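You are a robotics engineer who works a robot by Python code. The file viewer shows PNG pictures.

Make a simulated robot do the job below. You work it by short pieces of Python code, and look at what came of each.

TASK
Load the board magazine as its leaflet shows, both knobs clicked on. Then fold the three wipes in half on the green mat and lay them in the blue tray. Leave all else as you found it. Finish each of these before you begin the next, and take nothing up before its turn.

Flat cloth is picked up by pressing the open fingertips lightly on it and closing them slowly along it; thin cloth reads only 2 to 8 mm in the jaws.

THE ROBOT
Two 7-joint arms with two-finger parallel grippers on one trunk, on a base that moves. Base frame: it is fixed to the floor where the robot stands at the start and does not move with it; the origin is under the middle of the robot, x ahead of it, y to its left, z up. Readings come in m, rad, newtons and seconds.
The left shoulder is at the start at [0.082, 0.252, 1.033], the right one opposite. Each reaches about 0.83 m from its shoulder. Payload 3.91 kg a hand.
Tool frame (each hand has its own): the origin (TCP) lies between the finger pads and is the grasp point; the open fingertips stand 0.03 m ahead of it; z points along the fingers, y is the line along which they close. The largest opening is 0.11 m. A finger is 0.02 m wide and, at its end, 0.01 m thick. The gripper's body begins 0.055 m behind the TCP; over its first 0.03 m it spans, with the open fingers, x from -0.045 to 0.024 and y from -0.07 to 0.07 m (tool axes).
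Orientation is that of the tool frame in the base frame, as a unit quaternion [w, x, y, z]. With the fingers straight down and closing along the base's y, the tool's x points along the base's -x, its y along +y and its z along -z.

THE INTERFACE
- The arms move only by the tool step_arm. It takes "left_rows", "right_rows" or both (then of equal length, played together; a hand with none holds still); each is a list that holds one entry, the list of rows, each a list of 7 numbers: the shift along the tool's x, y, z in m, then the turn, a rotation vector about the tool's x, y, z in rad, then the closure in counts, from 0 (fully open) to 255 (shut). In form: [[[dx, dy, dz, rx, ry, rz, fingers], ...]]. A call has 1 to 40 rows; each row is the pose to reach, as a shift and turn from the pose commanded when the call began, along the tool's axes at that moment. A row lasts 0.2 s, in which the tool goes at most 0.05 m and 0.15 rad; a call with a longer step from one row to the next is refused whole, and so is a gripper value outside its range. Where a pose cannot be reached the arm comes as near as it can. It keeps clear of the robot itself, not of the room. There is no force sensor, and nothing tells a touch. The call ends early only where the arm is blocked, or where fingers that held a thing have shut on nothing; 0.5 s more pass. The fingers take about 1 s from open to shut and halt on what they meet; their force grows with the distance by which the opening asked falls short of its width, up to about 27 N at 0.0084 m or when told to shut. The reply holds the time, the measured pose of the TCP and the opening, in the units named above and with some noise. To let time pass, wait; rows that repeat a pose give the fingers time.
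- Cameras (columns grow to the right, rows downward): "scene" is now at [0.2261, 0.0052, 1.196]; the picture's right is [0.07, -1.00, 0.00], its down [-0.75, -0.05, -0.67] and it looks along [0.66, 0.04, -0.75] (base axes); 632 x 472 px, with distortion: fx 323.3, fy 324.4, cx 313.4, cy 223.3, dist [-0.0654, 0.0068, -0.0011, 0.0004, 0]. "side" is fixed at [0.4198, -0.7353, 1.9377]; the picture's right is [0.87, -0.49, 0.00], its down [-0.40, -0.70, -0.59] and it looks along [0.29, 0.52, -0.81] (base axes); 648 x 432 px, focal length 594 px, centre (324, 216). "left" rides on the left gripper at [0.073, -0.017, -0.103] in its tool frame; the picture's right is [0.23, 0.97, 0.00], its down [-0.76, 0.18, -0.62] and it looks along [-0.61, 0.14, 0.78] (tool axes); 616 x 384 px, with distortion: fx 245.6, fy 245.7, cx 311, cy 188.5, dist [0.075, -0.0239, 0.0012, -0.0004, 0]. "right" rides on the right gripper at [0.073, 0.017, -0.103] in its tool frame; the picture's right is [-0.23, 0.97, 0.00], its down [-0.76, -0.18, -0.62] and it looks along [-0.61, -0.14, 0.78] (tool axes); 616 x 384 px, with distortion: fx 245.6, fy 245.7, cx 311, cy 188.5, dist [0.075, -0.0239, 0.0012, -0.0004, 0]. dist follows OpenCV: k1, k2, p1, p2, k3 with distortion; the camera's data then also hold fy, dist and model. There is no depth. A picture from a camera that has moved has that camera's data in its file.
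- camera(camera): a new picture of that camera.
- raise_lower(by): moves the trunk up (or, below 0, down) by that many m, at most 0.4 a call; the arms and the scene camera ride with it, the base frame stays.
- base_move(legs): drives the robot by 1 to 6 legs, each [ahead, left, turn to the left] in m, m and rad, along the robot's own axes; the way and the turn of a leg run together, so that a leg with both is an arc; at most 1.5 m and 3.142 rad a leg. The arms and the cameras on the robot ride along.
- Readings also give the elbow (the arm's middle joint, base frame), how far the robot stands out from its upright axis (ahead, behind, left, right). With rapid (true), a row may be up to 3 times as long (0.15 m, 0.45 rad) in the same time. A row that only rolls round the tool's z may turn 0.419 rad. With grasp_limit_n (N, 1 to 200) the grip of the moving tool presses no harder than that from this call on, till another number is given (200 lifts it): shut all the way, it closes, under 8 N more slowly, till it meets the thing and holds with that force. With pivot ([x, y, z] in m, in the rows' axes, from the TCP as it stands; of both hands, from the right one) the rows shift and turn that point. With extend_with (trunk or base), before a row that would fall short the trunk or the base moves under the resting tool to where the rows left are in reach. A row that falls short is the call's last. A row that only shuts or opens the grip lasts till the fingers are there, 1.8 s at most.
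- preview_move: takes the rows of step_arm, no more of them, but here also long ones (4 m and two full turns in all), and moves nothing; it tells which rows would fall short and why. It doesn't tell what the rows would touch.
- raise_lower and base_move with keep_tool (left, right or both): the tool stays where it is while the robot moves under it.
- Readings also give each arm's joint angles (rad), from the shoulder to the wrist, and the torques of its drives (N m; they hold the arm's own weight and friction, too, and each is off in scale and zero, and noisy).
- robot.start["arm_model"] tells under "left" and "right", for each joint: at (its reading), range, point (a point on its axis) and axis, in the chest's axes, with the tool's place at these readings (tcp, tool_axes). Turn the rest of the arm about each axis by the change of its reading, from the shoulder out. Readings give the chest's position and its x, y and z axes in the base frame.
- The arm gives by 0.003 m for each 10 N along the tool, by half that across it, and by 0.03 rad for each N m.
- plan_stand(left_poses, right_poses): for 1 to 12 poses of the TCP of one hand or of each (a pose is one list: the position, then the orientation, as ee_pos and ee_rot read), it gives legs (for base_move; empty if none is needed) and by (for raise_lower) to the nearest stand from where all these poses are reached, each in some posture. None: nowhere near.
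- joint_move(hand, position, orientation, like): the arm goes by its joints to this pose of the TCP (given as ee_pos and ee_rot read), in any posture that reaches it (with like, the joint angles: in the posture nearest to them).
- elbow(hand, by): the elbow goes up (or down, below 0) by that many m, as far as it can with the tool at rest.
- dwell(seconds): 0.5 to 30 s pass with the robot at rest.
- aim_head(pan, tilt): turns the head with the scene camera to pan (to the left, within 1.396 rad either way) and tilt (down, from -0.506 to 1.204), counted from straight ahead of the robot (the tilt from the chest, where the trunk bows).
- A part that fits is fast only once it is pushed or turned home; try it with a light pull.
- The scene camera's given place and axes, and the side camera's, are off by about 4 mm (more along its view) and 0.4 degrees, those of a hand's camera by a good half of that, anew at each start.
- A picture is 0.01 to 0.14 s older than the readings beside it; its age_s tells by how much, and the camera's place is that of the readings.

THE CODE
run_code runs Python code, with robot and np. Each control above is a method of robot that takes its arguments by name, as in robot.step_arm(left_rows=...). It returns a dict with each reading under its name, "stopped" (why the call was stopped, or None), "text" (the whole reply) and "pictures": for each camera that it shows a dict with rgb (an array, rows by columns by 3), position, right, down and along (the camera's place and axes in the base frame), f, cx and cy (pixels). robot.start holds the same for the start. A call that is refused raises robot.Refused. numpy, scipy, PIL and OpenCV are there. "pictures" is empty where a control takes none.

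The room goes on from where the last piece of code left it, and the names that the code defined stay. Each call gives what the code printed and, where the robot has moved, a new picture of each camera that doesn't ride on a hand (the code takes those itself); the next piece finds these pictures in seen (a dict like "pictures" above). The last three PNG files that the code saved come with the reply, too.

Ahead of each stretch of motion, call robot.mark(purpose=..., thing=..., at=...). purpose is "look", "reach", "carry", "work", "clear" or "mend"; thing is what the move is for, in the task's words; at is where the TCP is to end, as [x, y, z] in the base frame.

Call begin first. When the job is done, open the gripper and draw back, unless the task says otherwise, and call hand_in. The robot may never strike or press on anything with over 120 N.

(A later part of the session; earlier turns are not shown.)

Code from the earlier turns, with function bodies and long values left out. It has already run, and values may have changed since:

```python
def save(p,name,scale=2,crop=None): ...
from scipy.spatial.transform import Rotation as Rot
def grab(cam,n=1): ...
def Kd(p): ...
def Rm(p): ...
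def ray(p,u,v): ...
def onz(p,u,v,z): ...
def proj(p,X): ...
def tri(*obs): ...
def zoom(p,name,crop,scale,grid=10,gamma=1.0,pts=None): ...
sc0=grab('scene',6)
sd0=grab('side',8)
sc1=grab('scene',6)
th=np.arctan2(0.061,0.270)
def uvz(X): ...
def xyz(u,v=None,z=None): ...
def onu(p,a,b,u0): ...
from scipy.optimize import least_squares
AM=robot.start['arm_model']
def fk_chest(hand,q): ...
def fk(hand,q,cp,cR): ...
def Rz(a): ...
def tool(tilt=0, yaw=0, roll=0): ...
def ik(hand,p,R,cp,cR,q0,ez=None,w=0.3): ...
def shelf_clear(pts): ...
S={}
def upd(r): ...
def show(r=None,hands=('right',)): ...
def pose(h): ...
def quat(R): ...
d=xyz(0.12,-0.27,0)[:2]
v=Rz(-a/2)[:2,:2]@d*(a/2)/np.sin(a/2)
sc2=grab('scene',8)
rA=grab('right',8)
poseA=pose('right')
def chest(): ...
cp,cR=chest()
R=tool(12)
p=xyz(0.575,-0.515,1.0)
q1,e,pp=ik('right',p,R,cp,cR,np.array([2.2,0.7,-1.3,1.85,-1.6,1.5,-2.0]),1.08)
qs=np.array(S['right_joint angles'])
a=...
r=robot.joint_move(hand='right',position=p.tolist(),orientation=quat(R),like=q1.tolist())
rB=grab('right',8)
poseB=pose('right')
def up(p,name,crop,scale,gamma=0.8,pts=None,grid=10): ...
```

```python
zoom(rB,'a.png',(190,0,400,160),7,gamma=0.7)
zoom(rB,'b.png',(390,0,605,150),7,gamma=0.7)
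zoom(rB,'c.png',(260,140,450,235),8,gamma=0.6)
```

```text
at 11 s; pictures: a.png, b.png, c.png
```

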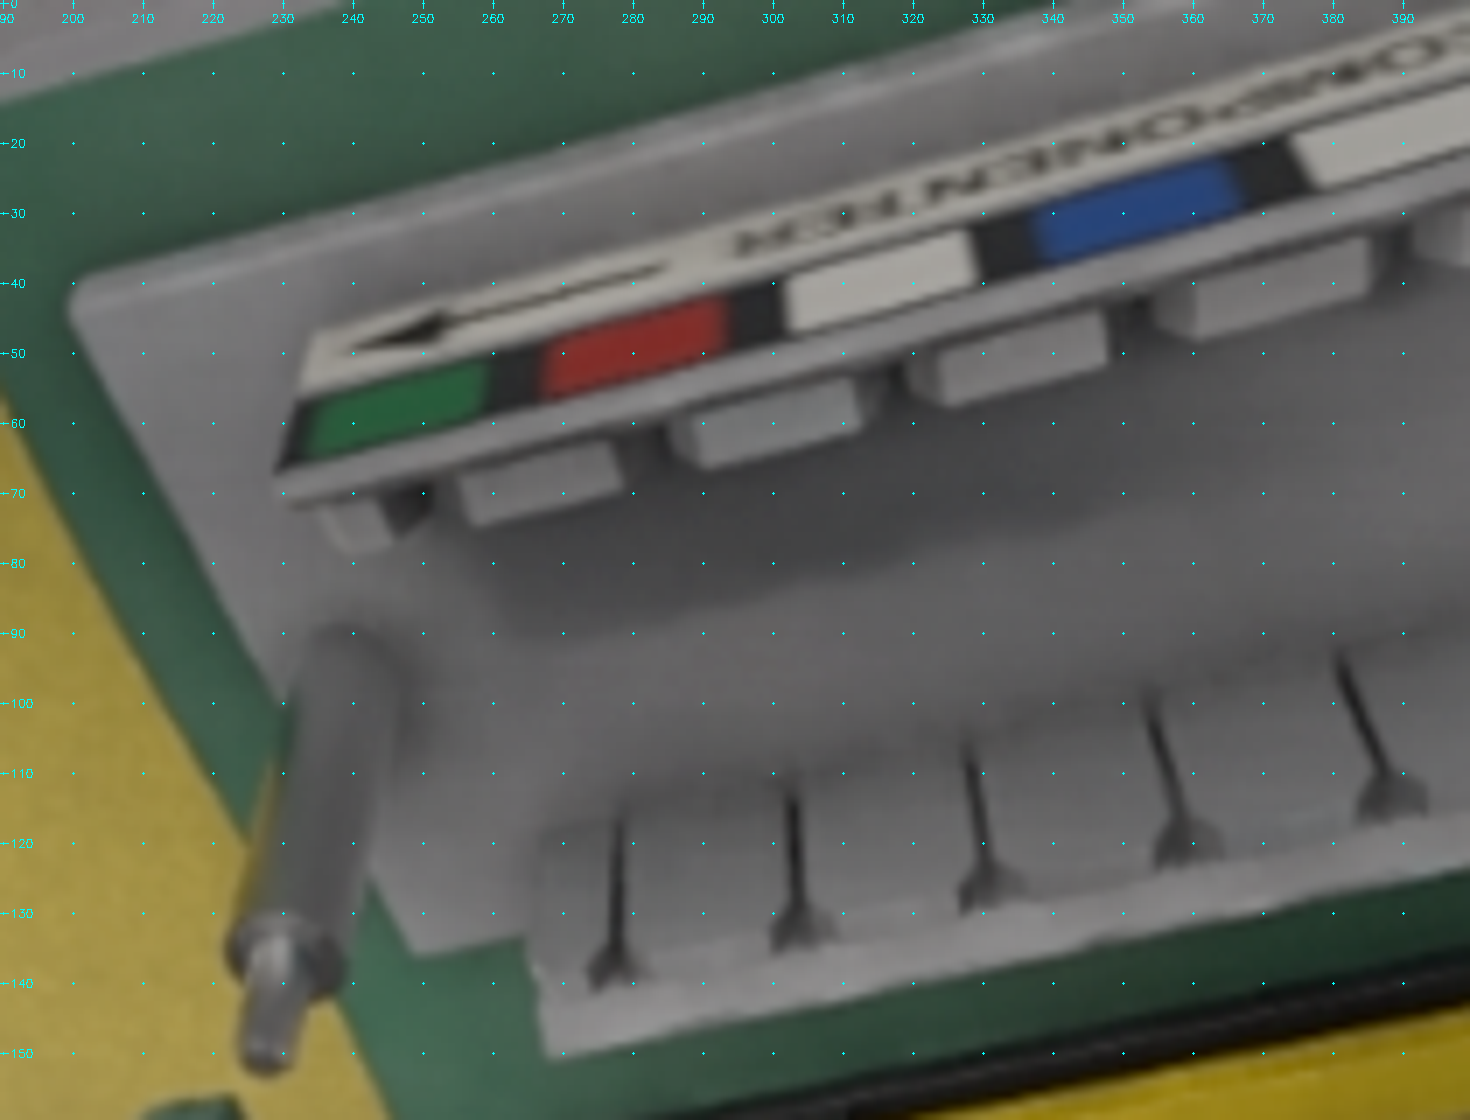

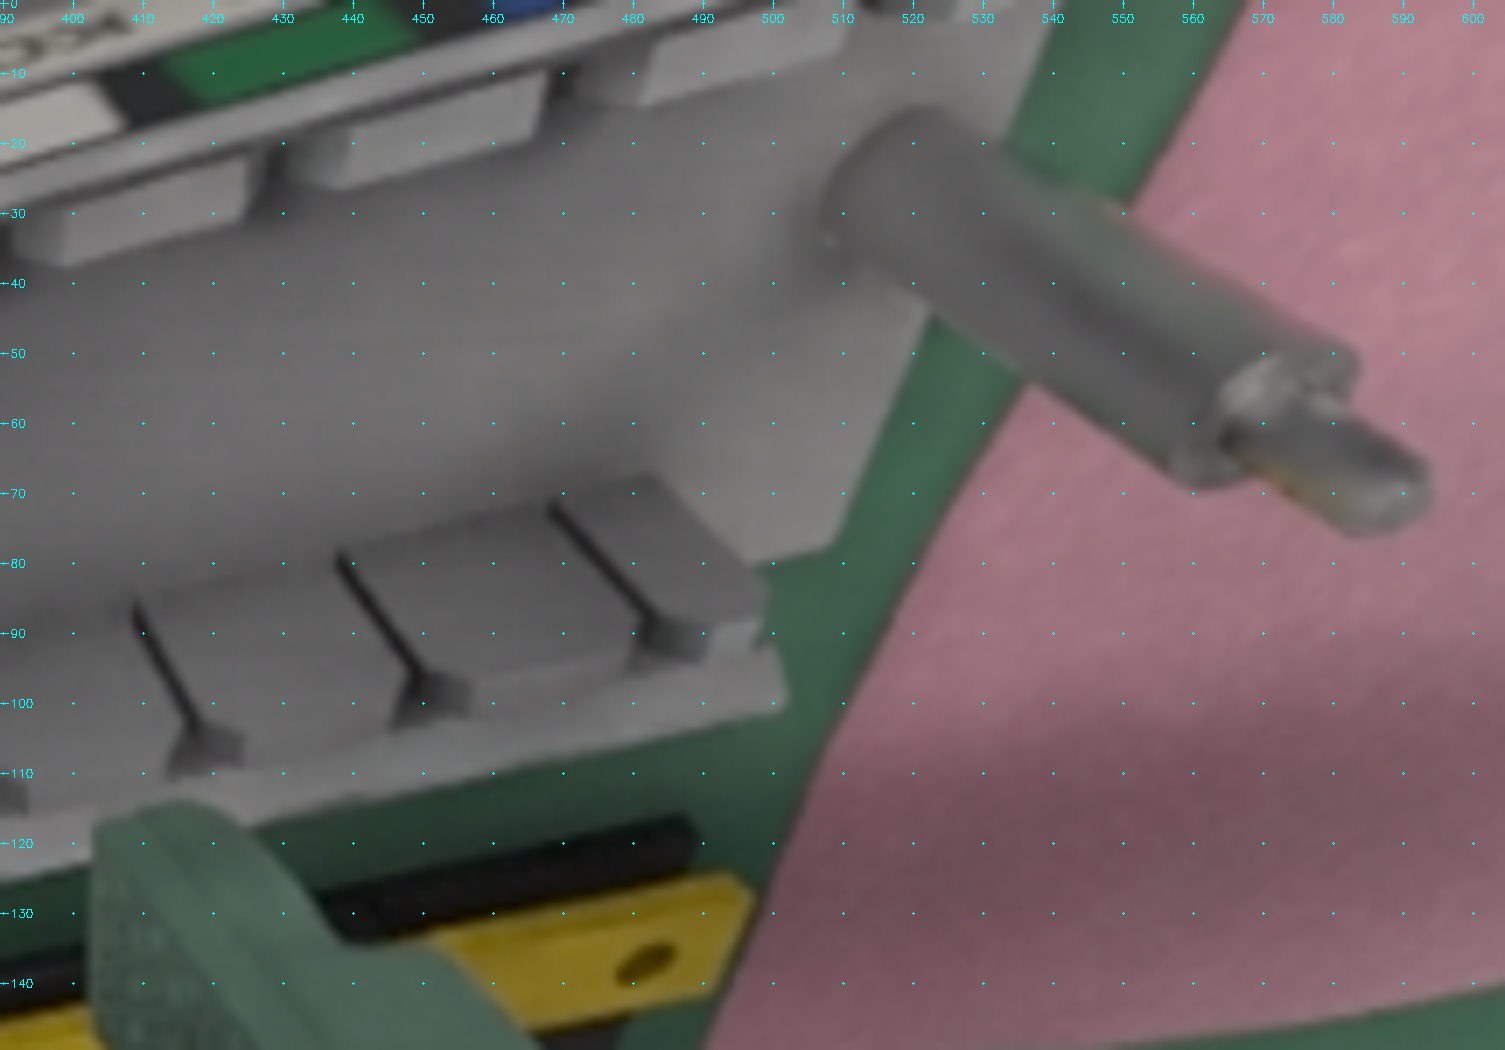

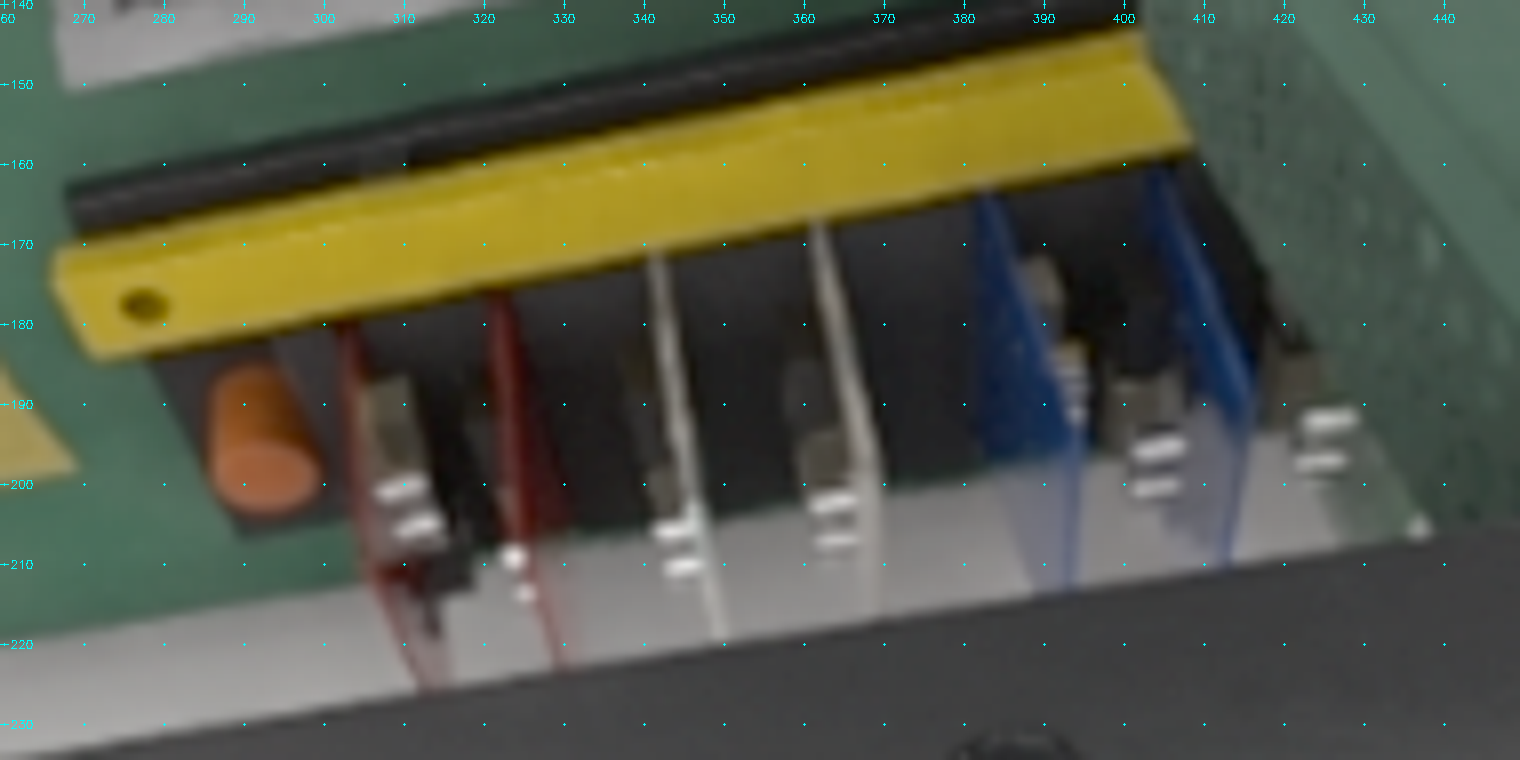

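```python
zoom(rA,'a.png',(245,70,480,235),7,gamma=0.7)
sc3=grab('scene',8)
zoom(sc3,'b.png',(190,145,370,265),8,gamma=0.55)
```

```text
at 11 s; pictures: a.png, b.png
```

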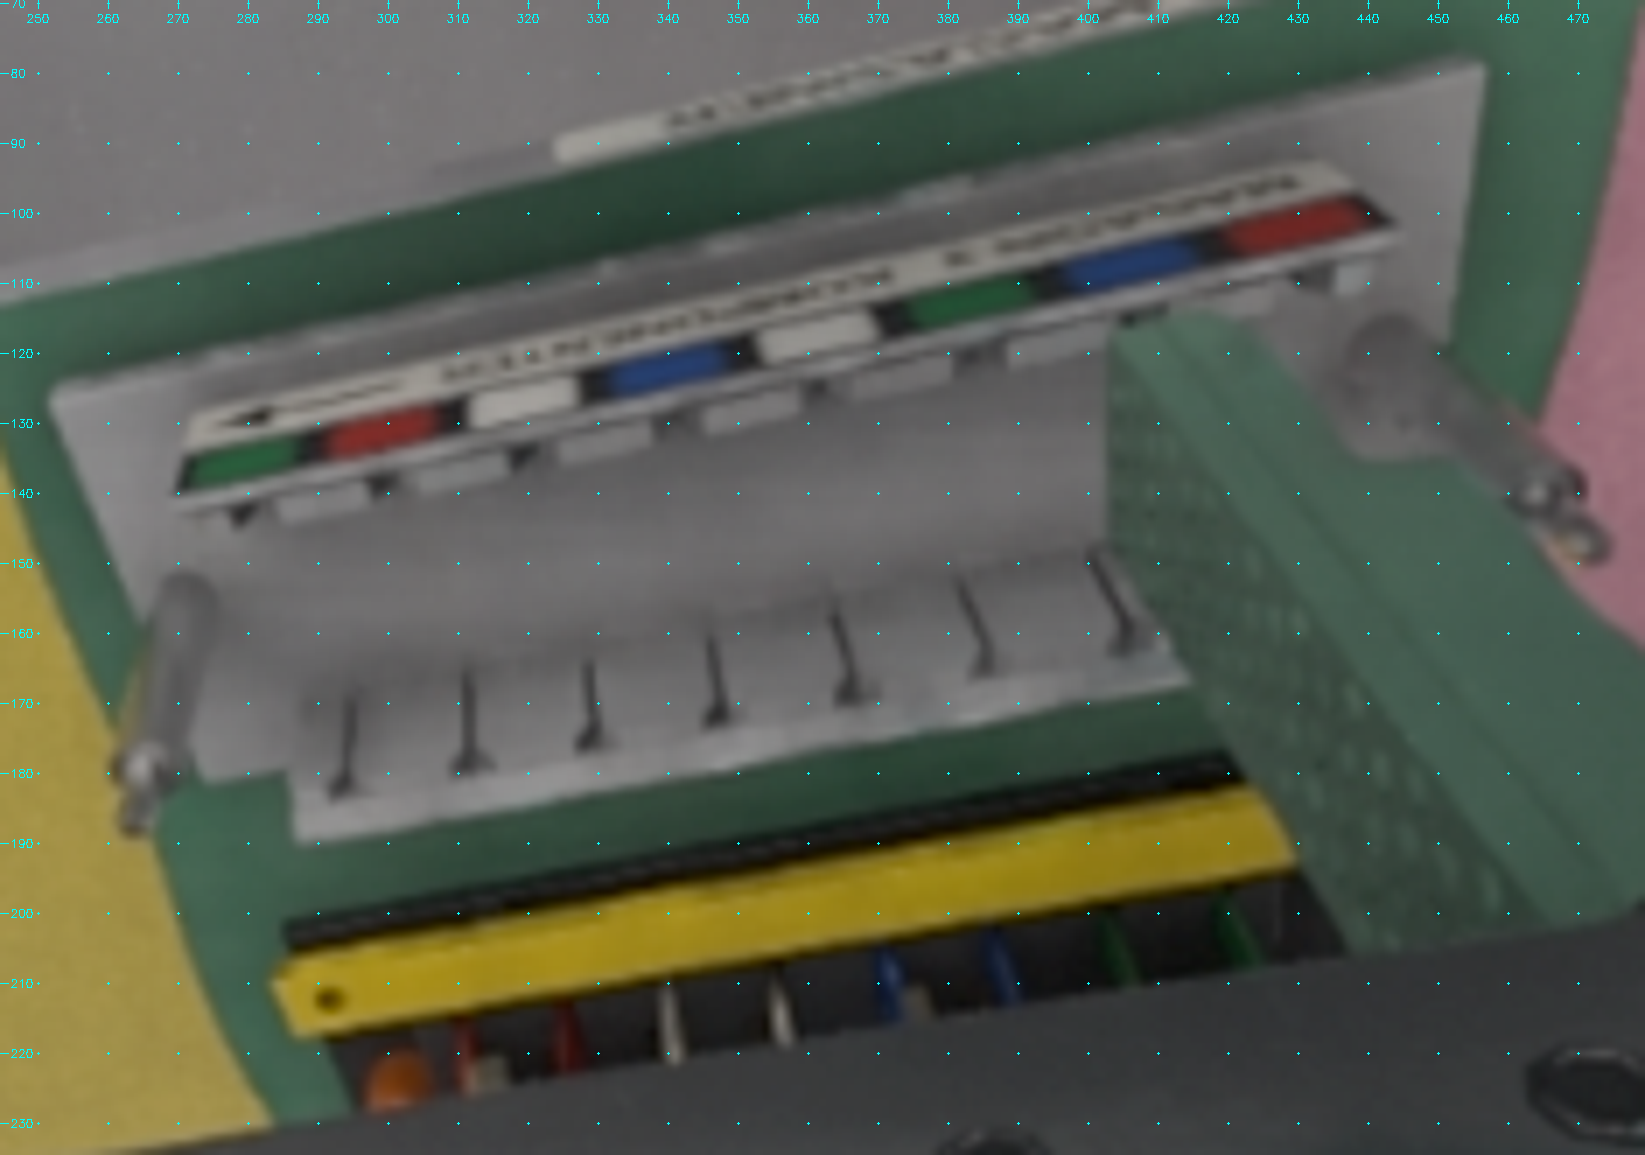

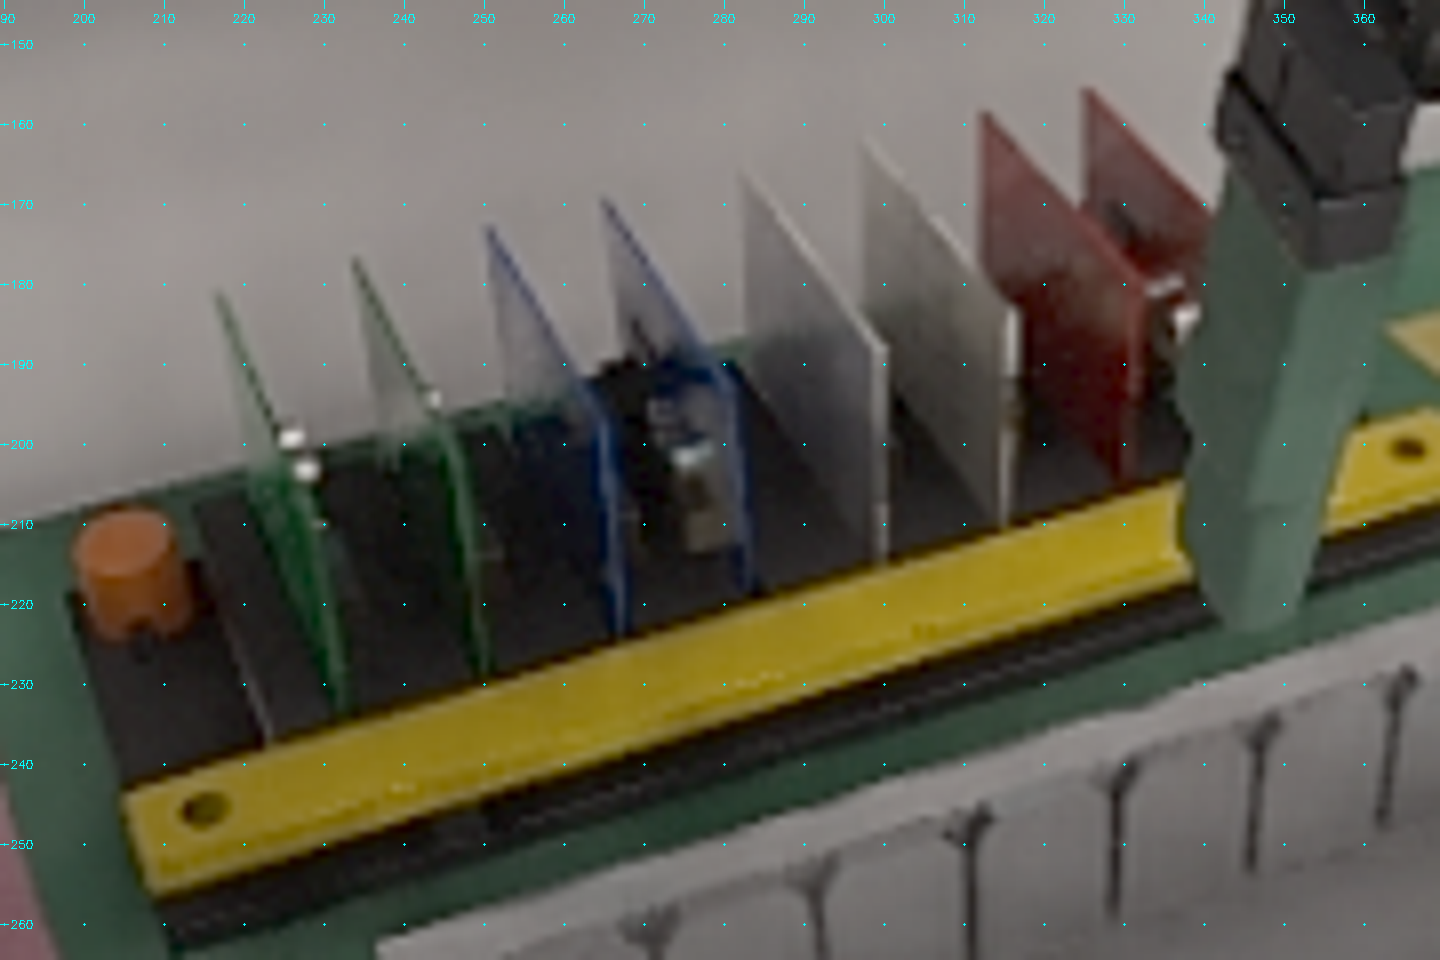

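```python
views={'sd0':sd0,'sc0':sc0,'sc1':sc1,'sc2':sc2,'rA':rA,'rB':rB}
O={}
def ob(n,**k): O.setdefault(n,{}).update(k)
ob('holeL',sd0=(335.5,257.5),sc0=(408,132.3),sc1=(182.3,324.7),sc2=(215.2,245.8),rB=(481.8,137.3))
ob('holeR',sd0=(430.5,345),sc0=(530.7,122.3),sc1=(285.5,273),sc2=(365.2,200.7),rA=(291.6,212.3),rB=(277.5,177.7))
ob('pinL',sd0=(290.5,273.8),sc0=(448,135),sc1=(214,319.7),sc2=(226.7,270.5),rA=(471,147.3),rB=(587,70.5))
ob('pinR',sd0=(390.5,373.3),sc0=(596.3,123.7),sc2=(418.3,207.7),rA=(263.8,186.7),rB=(227.3,150))
ob('shL',sc0=(444,145.5),sc1=(215.3,329.5),sc2=(228.3,279.5),rB=(570.5,59),rA=(465,141))
ob('shR',sc0=(590,133),sc2=(415.5,217.5),rB=(230.3,136.3),rA=(265.5,180))
ob('magFL',sd0=(267.5,307),sc0=(438.5,203),sc1=(233.5,385.5),sc2=(239.5,352.5),rA=(457,79.3))
ob('magBL',sd0=(308,276),sc0=(413.5,160.5),sc1=(196.5,352),sc2=(219.3,287),rB=(508.5,77.5))
ob('magFR',sd0=(369.5,415),sc0=(594,184),sc1=(347.5,303.5),sc2=(435.7,273.5),rA=(251.3,127),rB=(199,44))
ob('magBR',sd0=(410.5,377),sc2=(393.8,228.5),rA=(273.8,181.3),rB=(249,136.3))
ob('wallBL',sd0=(313.5,276.3),sc0=(438.3,140.5),sc2=(237,263.3),rB=(502.3,100.7))
ob('wallBR',sd0=(398.5,358.7),sc0=(556.7,131.8),sc2=(385.3,215.8),rA=(287,190.2),rB=(267.7,151))
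ob('wallFR',sc0=(591,162.5),sc2=(422.7,265.7),rA=(269,140.3),rB=(228.3,67.5))
ob('wallFL',sc0=(463.5,175.5),sc2=(258.5,318),rA=(444.5,101.3))
ob('knobL',sd0=(364.3,234.5),sc0=(393.3,108.7),sc1=(162.7,305),sc2=(205.2,212.3))
ob('knobR',sd0=(445.8,325.2),sc2=(348.3,185.5),rB=(292.8,199.2))
sb_sc2=[(253.8,286.3),(273.5,279.3),(292.5,272.5),(311,265.7),(328.6,259.7),(345.7,253.9),(362.2,248.3),(378,243.2)]
sb_rB=[(468,71.5),(437.8,78.5),(408.7,85.3),(380.6,92),(353.6,98.3),(327.7,104.3),(302.6,110),(278.2,115.5)]
sb_rA=[None,(400.5,148),(381.8,152.2),(363.5,155.8),(346,159.3),(328.5,162.7),(311.4,166),(294.7,169.3)]
sb_sc0=[None,(457.7,163),(472.2,161.8),(486.8,160.3),(501,159),(515,157.5),(528.7,156.3),(541.8,155.2)]
st_sc2=[(251,270.3),(271.5,262.7),(291.3,256.3),(310.5,250),(329,243.7),(346.7,237.8),(363.7,232.3),(380.3,227)]
st_rB=[(482.3,88),(449.5,96.3),(417.8,103.7),(387.7,110.7),(358.3,117.7),(330.4,124.3),(303.5,130.5),(277.7,136.5)]
for i in range(8):
    ob('sb%d'%i,sc2=sb_sc2[i],rB=sb_rB[i]); ob('st%d'%i,sc2=st_sc2[i],rB=st_rB[i])
    if sb_rA[i]: ob('sb%d'%i,rA=sb_rA[i],sc0=sb_sc0[i])
far_sd=[(379.5,229.5),(389.7,238),(400,246.3),(410,253.7),(421.7,263.3),(432.5,272.5),(443.8,282),(453.7,291.3)]
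near_sd=[(353.5,250),(363.3,258.7),(373.5,267.5),(383.3,276),(394.5,286.3),(405.3,296.3),(416.5,307),(426.7,316.3)]
far_s0=[(411.5,83),(425,82),(438.5,81.3),(450.5,80.7),(464.5,80.3),(477.3,79.5),(489.7,78.8),(501,78.3)]
near_s0=[(427.3,102),(442,101),(456.3,100),(468.7,99.3),(483.7,98.3),(497,97.5),(510.3,96.7),(521.8,96)]
far_s1=[(171,277.5),(183.8,272.7),(196,267.7),(206.7,264),(218.7,259.3),(229.3,255.3),(239.5,251.3),(248,248)]
far_s2=[(216.8,181.3),(234,177.3),(250.7,173.2),(265.2,169.5),(282.3,165.7),(297.7,162),(312.5,158.5),(325.3,155.5)]
near_s2=[(227,207),(246.3,202),(264.3,197.3),(280.3,193),(299.2,188.3),(316,183.7),(332,179.5),(345.3,176)]
near_rB=[None,(437,205.5),(415.5,189),(394.3,194),(368.3,197),(346.5,201.5),(325,206),(305.3,209)]
for i in range(8):
    ob('f%d'%i,sd0=far_sd[i],sc0=far_s0[i],sc1=far_s1[i],sc2=far_s2[i]); ob('n%d'%i,sd0=near_sd[i],sc0=near_s0[i],sc2=near_s2[i])
ob('n2',rB=near_rB[2]); ob('n3',rB=near_rB[3])
ob('pinkFR',sd0=(259,297.5),sc0=(417.5,209.5),sc1=(215.5,403.5),sc2=(213.7,367.3),rA=(479,70.5))
ob('pinkBR',sd0=(347,235),sc0=(377,125.5),sc1=(150,328.5),sc2=(188.7,236.3),rB=(488,157))
ob('yelBL',sd0=(469,341.5),sc0=(522,113.7),sc1=(277,267),sc2=(362.5,185.7),rB=(269.3,198.3))
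ob('yelFL',sd0=(378.5,423),sc0=(596,185),sc1=(351,303),sc2=(442.5,272.3),rB=(186.3,48.5),rA=(243.5,129))
def adj(p,x):
    q=dict(p); q['position']=np.array(p['position'])+x[:3]
    M=Rm(p)@Rot.from_rotvec(x[3:6]).as_matrix().T; q['right'],q['down'],q['along']=M; return q
def bundle(views,O,sig):
    vn=list(views); pn=list(O)
    X0=np.array([tri(*[(views[v],*uv) for v,uv in O[n].items()])[0] for n in pn])
    idx={v:[i for i,n in enumerate(pn) if v in O[n]] for v in vn}
    obs={v:np.array([O[pn[i]][v] for i in idx[v]],float) for v in vn}
    def f(x):
        X=x[6*len(vn):].reshape(-1,3); e=[]
        for j,v in enumerate(vn):
            c=x[6*j:6*j+6]; e+=list(((proj(adj(views[v],c),X[idx[v]])-obs[v])/0.4).ravel())
            e+=list(c[:3]/sig[v][0])+list(c[3:]/sig[v][1])
        return np.array(e)
    s=least_squares(f,np.r_[np.zeros(6*len(vn)),X0.ravel()],loss='soft_l1',x_scale=0.001)
    X=s.x[6*len(vn):].reshape(-1,3); out={v:adj(views[v],s.x[6*j:6*j+6]) for j,v in enumerate(vn)}
    for j,v in enumerate(vn):
        e=np.linalg.norm(proj(out[v],X[idx[v]])-obs[v],axis=1)
        print(v,(uvz(s.x[6*j:6*j+3])*1000).round(1),np.degrees(uvz(s.x[6*j+3:6*j+6])).round(2),'rms',np.sqrt((e**2).mean()).round(2),[(pn[idx[v][k]],round(e[k],1)) for k in np.where(e>1)[0]])
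    return dict(zip(pn,X)),out
sig={'sd0':(.005,.007),'sc0':(.005,.007),'sc1':(.005,.007),'sc2':(.005,.007),'rA':(.004,.006),'rB':(.001,.003)}
W,VA=bundle(views,O,sig)
for n in W: print(n,(uvz(W[n])*1000).round(1))
```

```text
sd0 [ 3.9 -2.1  6.7] [-0.23 -0.06 -0.02] rms 0.48 [('pinkFR', np.float64(1.1))]
sc0 [ 1.4 -0.8 -2. ] [ 0.14  0.11 -0.16] rms 0.4 [('yelFL', np.float64(1.5))]
sc1 [ 3.8 -2.1 -1. ] [ 0.09  0.14 -0.21] rms 0.33 []
sc2 [ 4.  -1.9 -3.8] [ 0.08  0.08 -0.22] rms 1.43 [('wallFR', np.float64(9.9))]
rA [ 3.4 -0.1  3.9] [0.01 0.15 0.3 ] rms 0.53 []
rB [-0.7  0.3 -0.1] [-0.06 -0.4   0.05] rms 0.38 [('n2', np.float64(1.6))]
holeL [ 739.1 -316.9  839.4]
holeR [ 739.7 -594.6  839.4]
pinL [ 612.9 -318.8  915. ]
pinR [ 612.9 -596.   914.6]
shL [ 613.3 -317.8  896.8]
shR [ 612.3 -595.5  896.9]
magFL [ 556.8 -304.8  825.7]
magBL [ 668.8 -304.7  824.8]
magFR [ 556.4 -609.   825.5]
magBR [ 667.7 -609.8  824.5]
wallBL [ 659.4 -336.1  872. ]
wallBR [ 659.5 -578.3  870.5]
wallFR [ 564.6 -577.   870. ]
wallFL [ 564.8 -337.2  871.2]
knobL [ 826.9 -317.5  842.5]
knobR [ 793.5 -587.   842.4]
sb0 [ 648.2 -351.   826.6]
st0 [ 648.4 -351.7  860.3]
sb1 [ 646.8 -381.3  828.1]
st1 [ 648.2 -381.8  861.8]
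sb2 [ 646.9 -411.2  827.9]
st2 [ 648.2 -411.7  861.7]
sb3 [ 646.7 -441.5  828.1]
st3 [ 648.  -441.7  862. ]
sb4 [ 646.8 -471.7  827.7]
st4 [ 648.7 -472.2  861.6]
sb5 [ 646.8 -502.1  827.6]
st5 [ 649.4 -502.6  861.1]
sb6 [ 646.9 -532.6  827.1]
st6 [ 650.4 -533.4  860.1]
sb7 [ 647.5 -563.3  825.8]
st7 [ 650.2 -563.6  860.7]
f0 [ 836.6 -350.3  892.3]
n0 [ 757.6 -351.   892.1]
f1 [ 837.1 -380.4  891.9]
n1 [ 757.2 -381.1  892.5]
f2 [ 837.2 -410.7  892.1]
n2 [ 757.6 -411.4  891.5]
f3 [ 838.5 -438.2  891.5]
n3 [ 758.3 -438.2  891.4]
f4 [ 838.9 -471.   890.9]
n4 [ 757.7 -470.8  892. ]
f5 [ 838.6 -501.2  891.3]
n5 [ 757.7 -501.1  891.9]
f6 [ 838.8 -531.6  891.2]
n6 [ 757.6 -531.6  891.7]
f7 [ 838.  -558.4  891.5]
n7 [ 758.1 -558.1  891.5]
pinkFR [ 557.8 -271.   814.2]
pinkBR [ 809.7 -278.3  814.9]
yelBL [ 816.  -636.9  813.2]
yelFL [ 560.9 -628.3  813.9]
at 11 s; pictures: none, as the robot has not moved
```

```python
for a,b in[((389.7,262.7),(404.3,195.5)),((394,259),(404,200.2)),((410.7,280.3),(363.7,202.2)),((415,277.3),(364,207)),((421,290.5),(343.7,205.7)),((425.5,287),(344.8,210.3))]:
    X,e=tri((VA['sd0'],*a),(VA['rB'],*b)); print((uvz(X)*1000).round(1),np.round(e,4))
pB,RB=poseB
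print(RB.T@(rB['position']-pB), (Rm(rB)@RB).round(4))
pA,RA=poseA
print(RA.T@(rA['position']-pA), (Rm(rA)@RA).round(4))
fp=[pB+RB@np.array([x,y,z]) for y in(-.055,.055) for x in(-.01,.01) for z in(.03,0,-.03)]
uv=proj(rB,fp); print(uv.round(1))
zoom(rB,'a.png',(130,140,260,260),9,gamma=0.7,pts=uv)
zoom(rB,'b.png',(385,100,515,220),9,gamma=0.7,pts=uv)
```

```text
[ 805.4 -414.8  863.6] [0. 0.]
[ 819.5 -414.1  862.6] [0. 0.]
[ 807.1 -474.8  862.8] [0.0008 0.0008]
[ 818.9 -475.7  863.7] [0.0003 0.0003]
[ 803.8 -506.3  865.4] [0.0007 0.0007]
[ 817.1 -506.5  865.1] [0.0003 0.0003]
[ 0.07286182  0.01693663 -0.10359896] [[-2.271e-01  9.739e-01  1.000e-04]
 [-7.623e-01 -1.777e-01 -6.224e-01]
 [-6.061e-01 -1.415e-01  7.827e-01]]
[ 0.07309369  0.01684648 -0.10362542] [[-2.269e-01  9.739e-01 -3.000e-04]
 [-7.628e-01 -1.779e-01 -6.217e-01]
 [-6.056e-01 -1.408e-01  7.832e-01]]
[[234.2 177.7]
 [221.2 208.7]
 [202.4 252.5]
 [220.4 152.1]
 [203.7 181.3]
 [178.9 223.9]
 [403.9 144. ]
 [421.5 172.6]
 [447.7 214.5]
 [404.3 112.3]
 [423.6 137.4]
 [453.6 175.7]]
at 11 s; pictures: a.png, b.png
```

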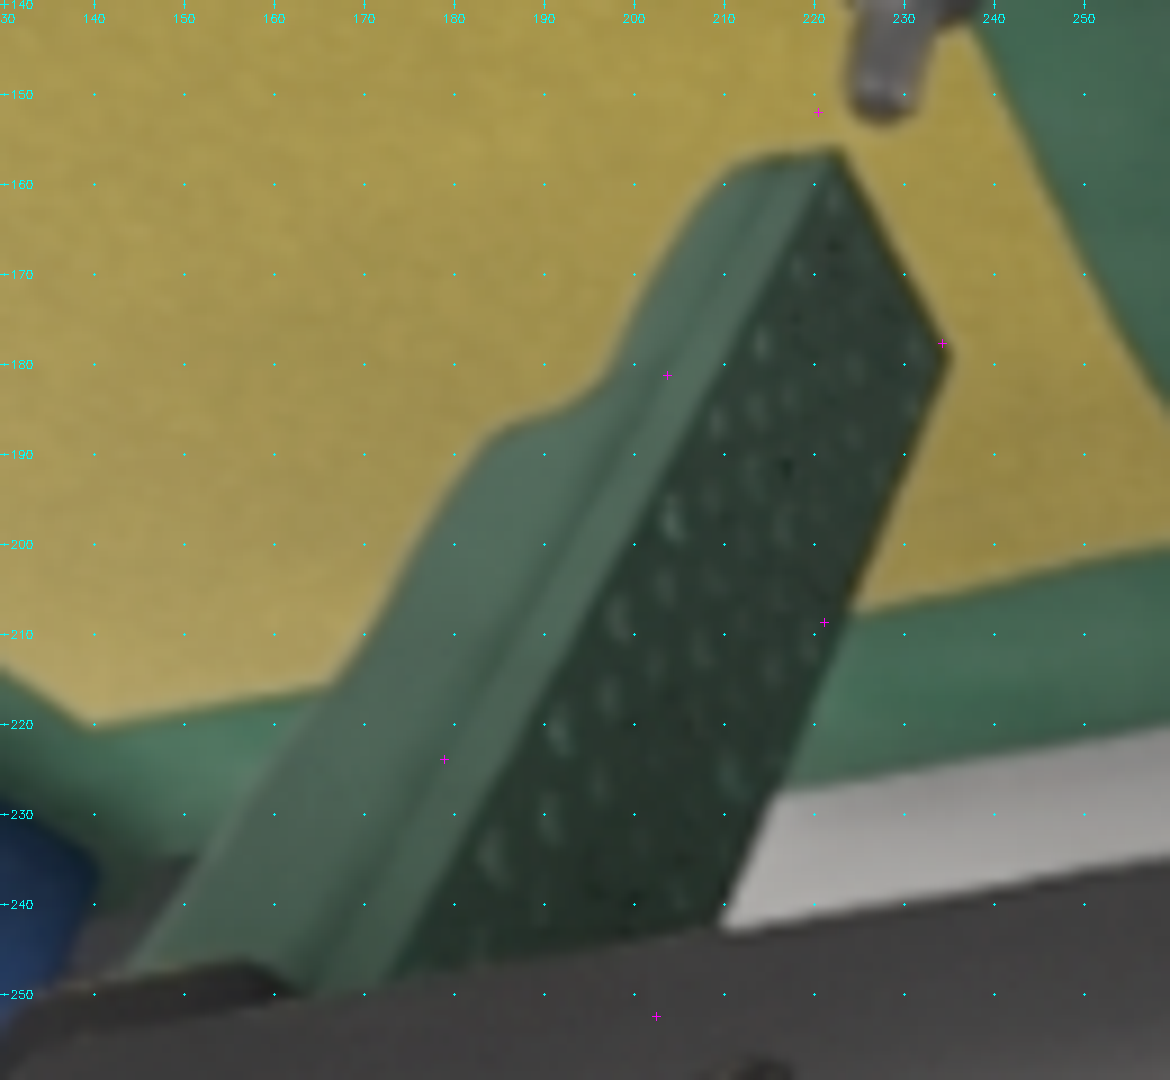

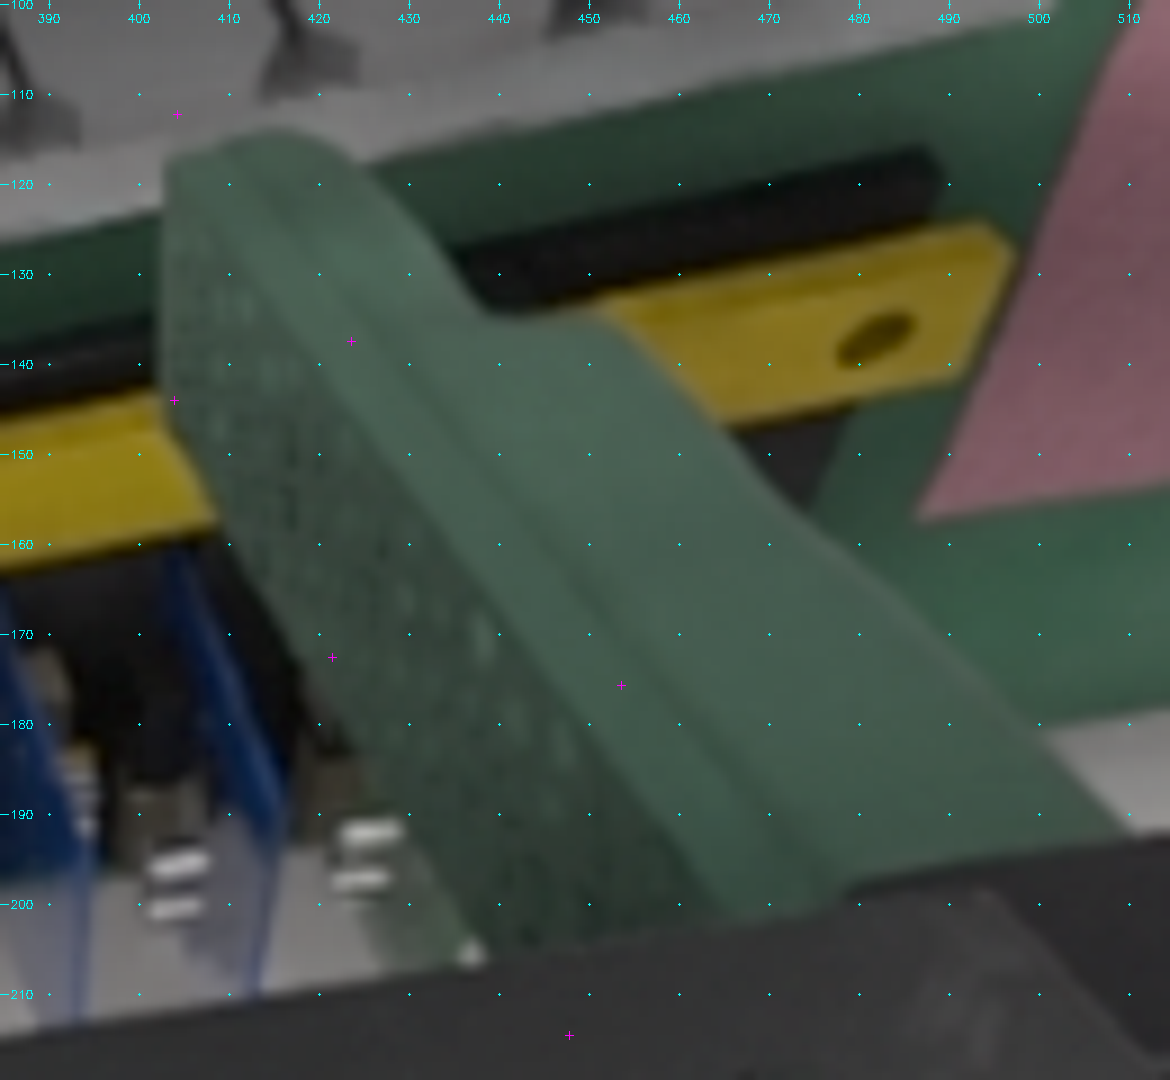

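```python
from scipy.spatial.transform import Slerp
CMD={'right':[xyz(0.575,-0.515,1.0),tool(12),0.11],'left':[*pose('left'),0.11]}
def cnt(w): return float(np.clip(255*(1-w/0.11),0,255))
def tip2tcp(t,R): return xyz(t)-0.03*R[:,2]
def path(hand,wps,ease=True):
    # wps: list of (tip uvz, R or None, opening or None, speed m/s); returns list of (tcp,R,w) per 0.2 s row
    p0,R0,w0=CMD[hand]; T=[uvz(p0+0.03*R0[:,2])]; Rs=[R0]; ws=[w0]; ts=[0]
    for t,R,w,sp in wps:
        t=T[-1] if t is None else np.array(t,float); R=Rs[-1] if R is None else R; w=ws[-1] if w is None else w
        ang=np.linalg.norm(Rot.from_matrix(Rs[-1].T@R).as_rotvec())
        dt=max(np.linalg.norm(t-T[-1])/sp,ang/0.62,abs(w-ws[-1])/0.12,0.2)
        n=int(np.ceil(dt/0.2-1e-6)); ts.append(ts[-1]+n); T.append(t); Rs.append(R); ws.append(w)
    sl=Slerp(ts,Rot.from_matrix(Rs)); T=np.array(T); out=[]
    for k in range(1,ts[-1]+1):
        t=[np.interp(k,ts,T[:,i]) for i in range(3)]; R=sl(k).as_matrix()
        out.append((tip2tcp(t,R),R,float(np.interp(k,ts,ws))))
    return out
def rows_of(hand,pl):
    p0,R0,_=CMD[hand]
    return [[*map(float,R0.T@(p-p0)),*map(float,Rot.from_matrix(R0.T@R).as_rotvec()),int(round(cnt(w)))] for p,R,w in pl]
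def check(hand,pl):
    cp,cR=chest(); q=np.array(S[hand+'_joint angles']); ez=S[hand+'_elbow'][2]; worst=9; em=0; rg=np.array(AM[hand]['range']); mg=9
    for p,R,w in pl[::2]+[pl[-1]]:
        q,e,pp=ik(hand,p,R,cp,cR,q,ez); worst=min(worst,shelf_clear(pp)); em=max(em,e); mg=min(mg,np.min(np.minimum(q-rg[:,0],rg[:,1]-q)))
    return dict(shelf=round(worst,3),err=round(em,4),margin=round(mg,2),q=q.round(2))
def play(pls,quiet=False,**kw):
    n=max(len(v) for v in pls.values())
    pls={h:v+[v[-1]]*(n-len(v)) for h,v in pls.items()}
    for i in range(0,n,40):
        args={h+'_rows':[rows_of(h,v[i:i+40])] for h,v in pls.items()}
        r=robot.step_arm(**args,**kw); upd(r)
        if r['stopped']:
            for h in pls: CMD[h]=[*pose(h),pls[h][min(i+39,n-1)][2]]
            print('STOPPED',r['text'][:600]); break
        for h,v in pls.items(): CMD[h]=list(v[i:i+40][-1])
    if not quiet:
        show(None,tuple(pls))
        for h in pls:
            p,R=pose(h); print(' dev mm',(uvz(p-CMD[h][0])*1000).round(1),'deg',np.degrees(uvz(Rot.from_matrix(R@CMD[h][1].T).as_rotvec())).round(2))
    return r
def go(hand,wps,quiet=False,**kw): return play({hand:path(hand,wps)},quiet,**kw)
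def mark(purpose,thing,tip,R): robot.mark(purpose=purpose,thing=thing,at=tip2tcp(tip,R).round(4).tolist())
# finger offset as the right camera sees it
def f(x):
    P=[pB+RB@(np.array([a*x[3],b,.03])+x[:3]) for a,b in((1,-.055),(-1,-.055),(1,.055),(-1,.055))]
    return (proj(rB,P)-np.array([(222.7,156),(235.3,179),(402.7,117),(402.2,145)])).ravel()
s=least_squares(f,[0,0,0,.009]); print(s.x.round(4),s.fun.round(1))
T18=tool(18)
RV=[-.3506,-.3807,-.411,-.4382,-.471,-.5011,-.5316,-.5582]
wps=[((0.66,-0.525,0.942),tool(17),0.05,0.15),((0.75,-0.5316,0.915),T18,0.016,0.15),((0.797,-0.5316,0.906),T18,0.016,0.1)]
pl=path('right',wps); print(len(pl),check('right',pl))
print(robot.preview_move(right_rows=[rows_of('right',pl)])['text'])
mark('reach','red board',wps[-1][0],T18)
r=play({'right':pl})
rC=grab('right',6); poseC=pose('right')
save(rC,'a.png',2.5)
```

```text
[-0.0025 -0.0005  0.0014  0.0091] [ 0.1 -0.3 -0.3 -0.4 -0.1  0.2  0.3  0.5]
10 {'shelf': np.float64(0.031), 'err': np.float64(0.0), 'margin': np.float64(0.22), 'q': array([ 2.3 ,  0.66, -1.54,  1.36, -1.69,  1.47, -2.44])}
every row is in reach
t 13.2 stopped None
right tcp [ 0.7876 -0.531   0.9343] tip [ 0.7969 -0.531   0.9058] w 0.0161 elbow [ 0.481 -0.703  1.05 ] q [2.206, 0.651, -1.386, 1.363, -1.784, 1.539, -2.454] tq [18.49, 0.46, 8.4, 0.73, -0.33, -0.3, 0.09]
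 dev mm [-0.1  0.6 -0.2] deg [ 0.06 -0.08  0.07]
at 13 s; pictures: scene, side, a.png
```

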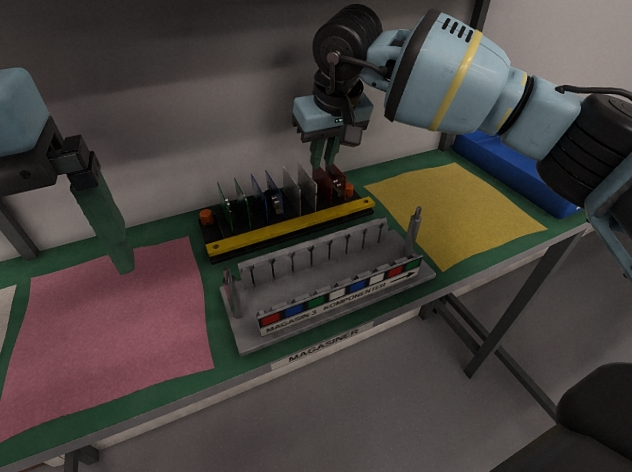

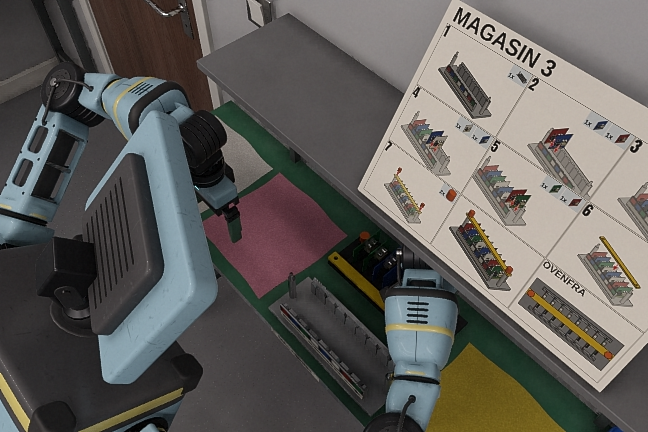

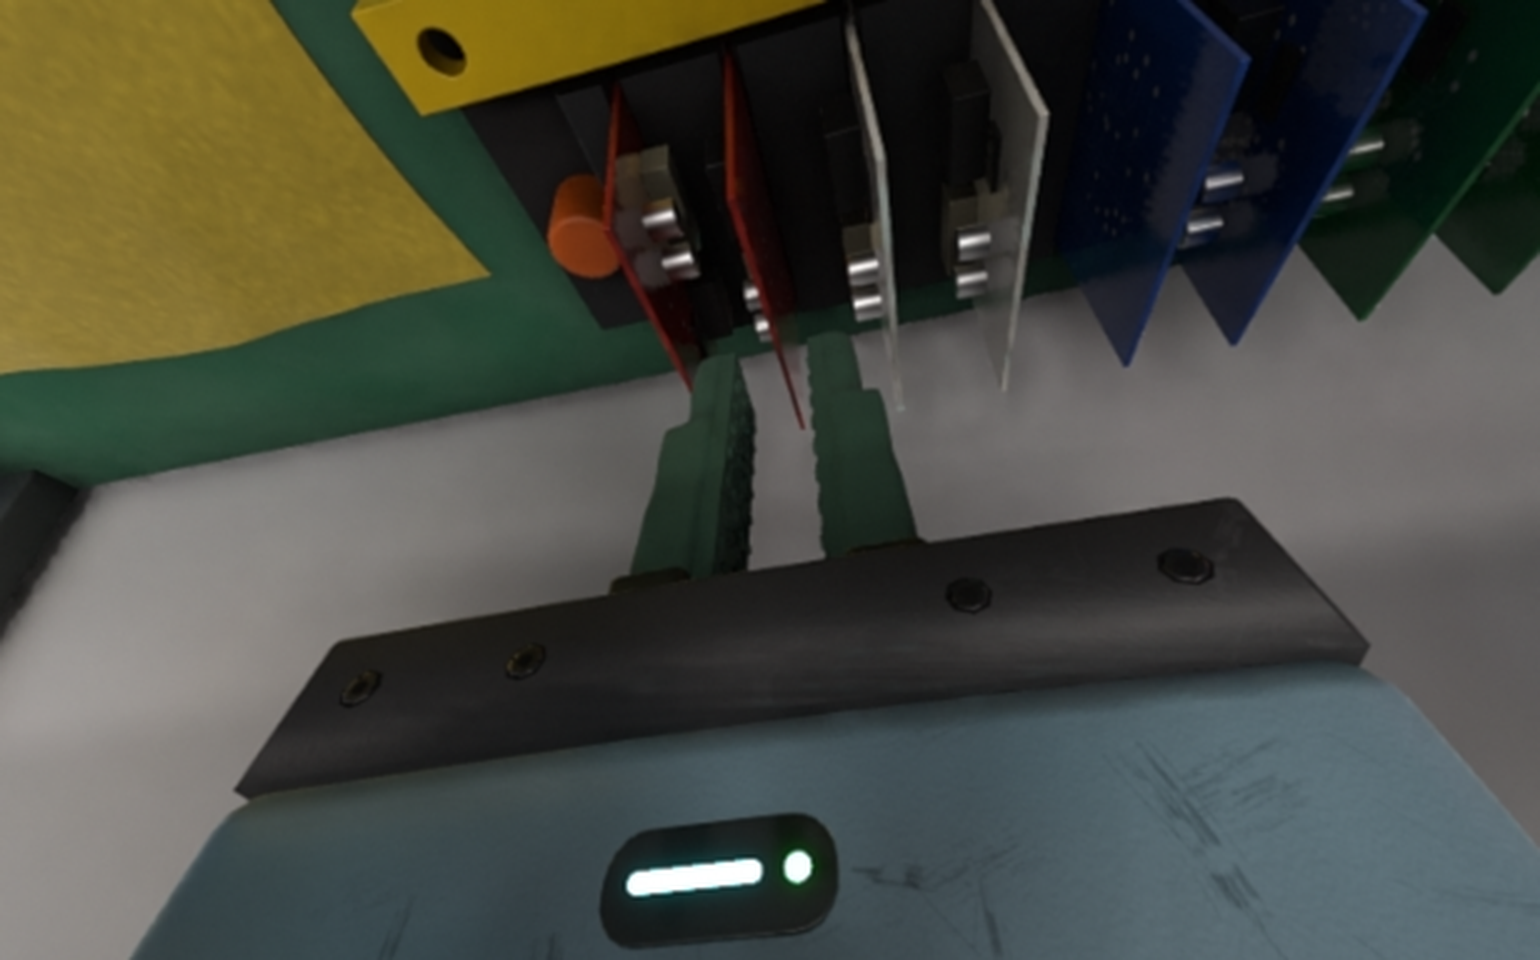

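```python
nm=['holeR','knobR','yelBL']+['f%d'%i for i in range(7)]+['n%d'%i for i in range(2,8)]
uv=proj(rC,[W[n] for n in nm]); print(dict(zip(nm,uv.round(1).tolist())))
zoom(rC,'a.png',(160,0,430,185),6,gamma=0.7,pts=uv)
zoom(rC,'b.png',(420,0,616,160),6,gamma=0.7,pts=uv)
```

```text
{'holeR': [176.2, 21.1], 'knobR': [232.8, 98.9], 'yelBL': [197.3, 111.1], 'f0': [597.7, 115.4], 'f1': [542.8, 126.1], 'f2': [491.9, 136.4], 'f3': [447.6, 145.6], 'f4': [399.6, 154.8], 'f5': [359.0, 162.8], 'f6': [320.3, 170.5], 'n2': [562.5, 3.8], 'n3': [492.3, 23.7], 'n4': [415.9, 44.3], 'n5': [350.9, 61.8], 'n6': [291.1, 76.8], 'n7': [242.7, 89.4]}
at 13 s; pictures: a.png, b.png
```

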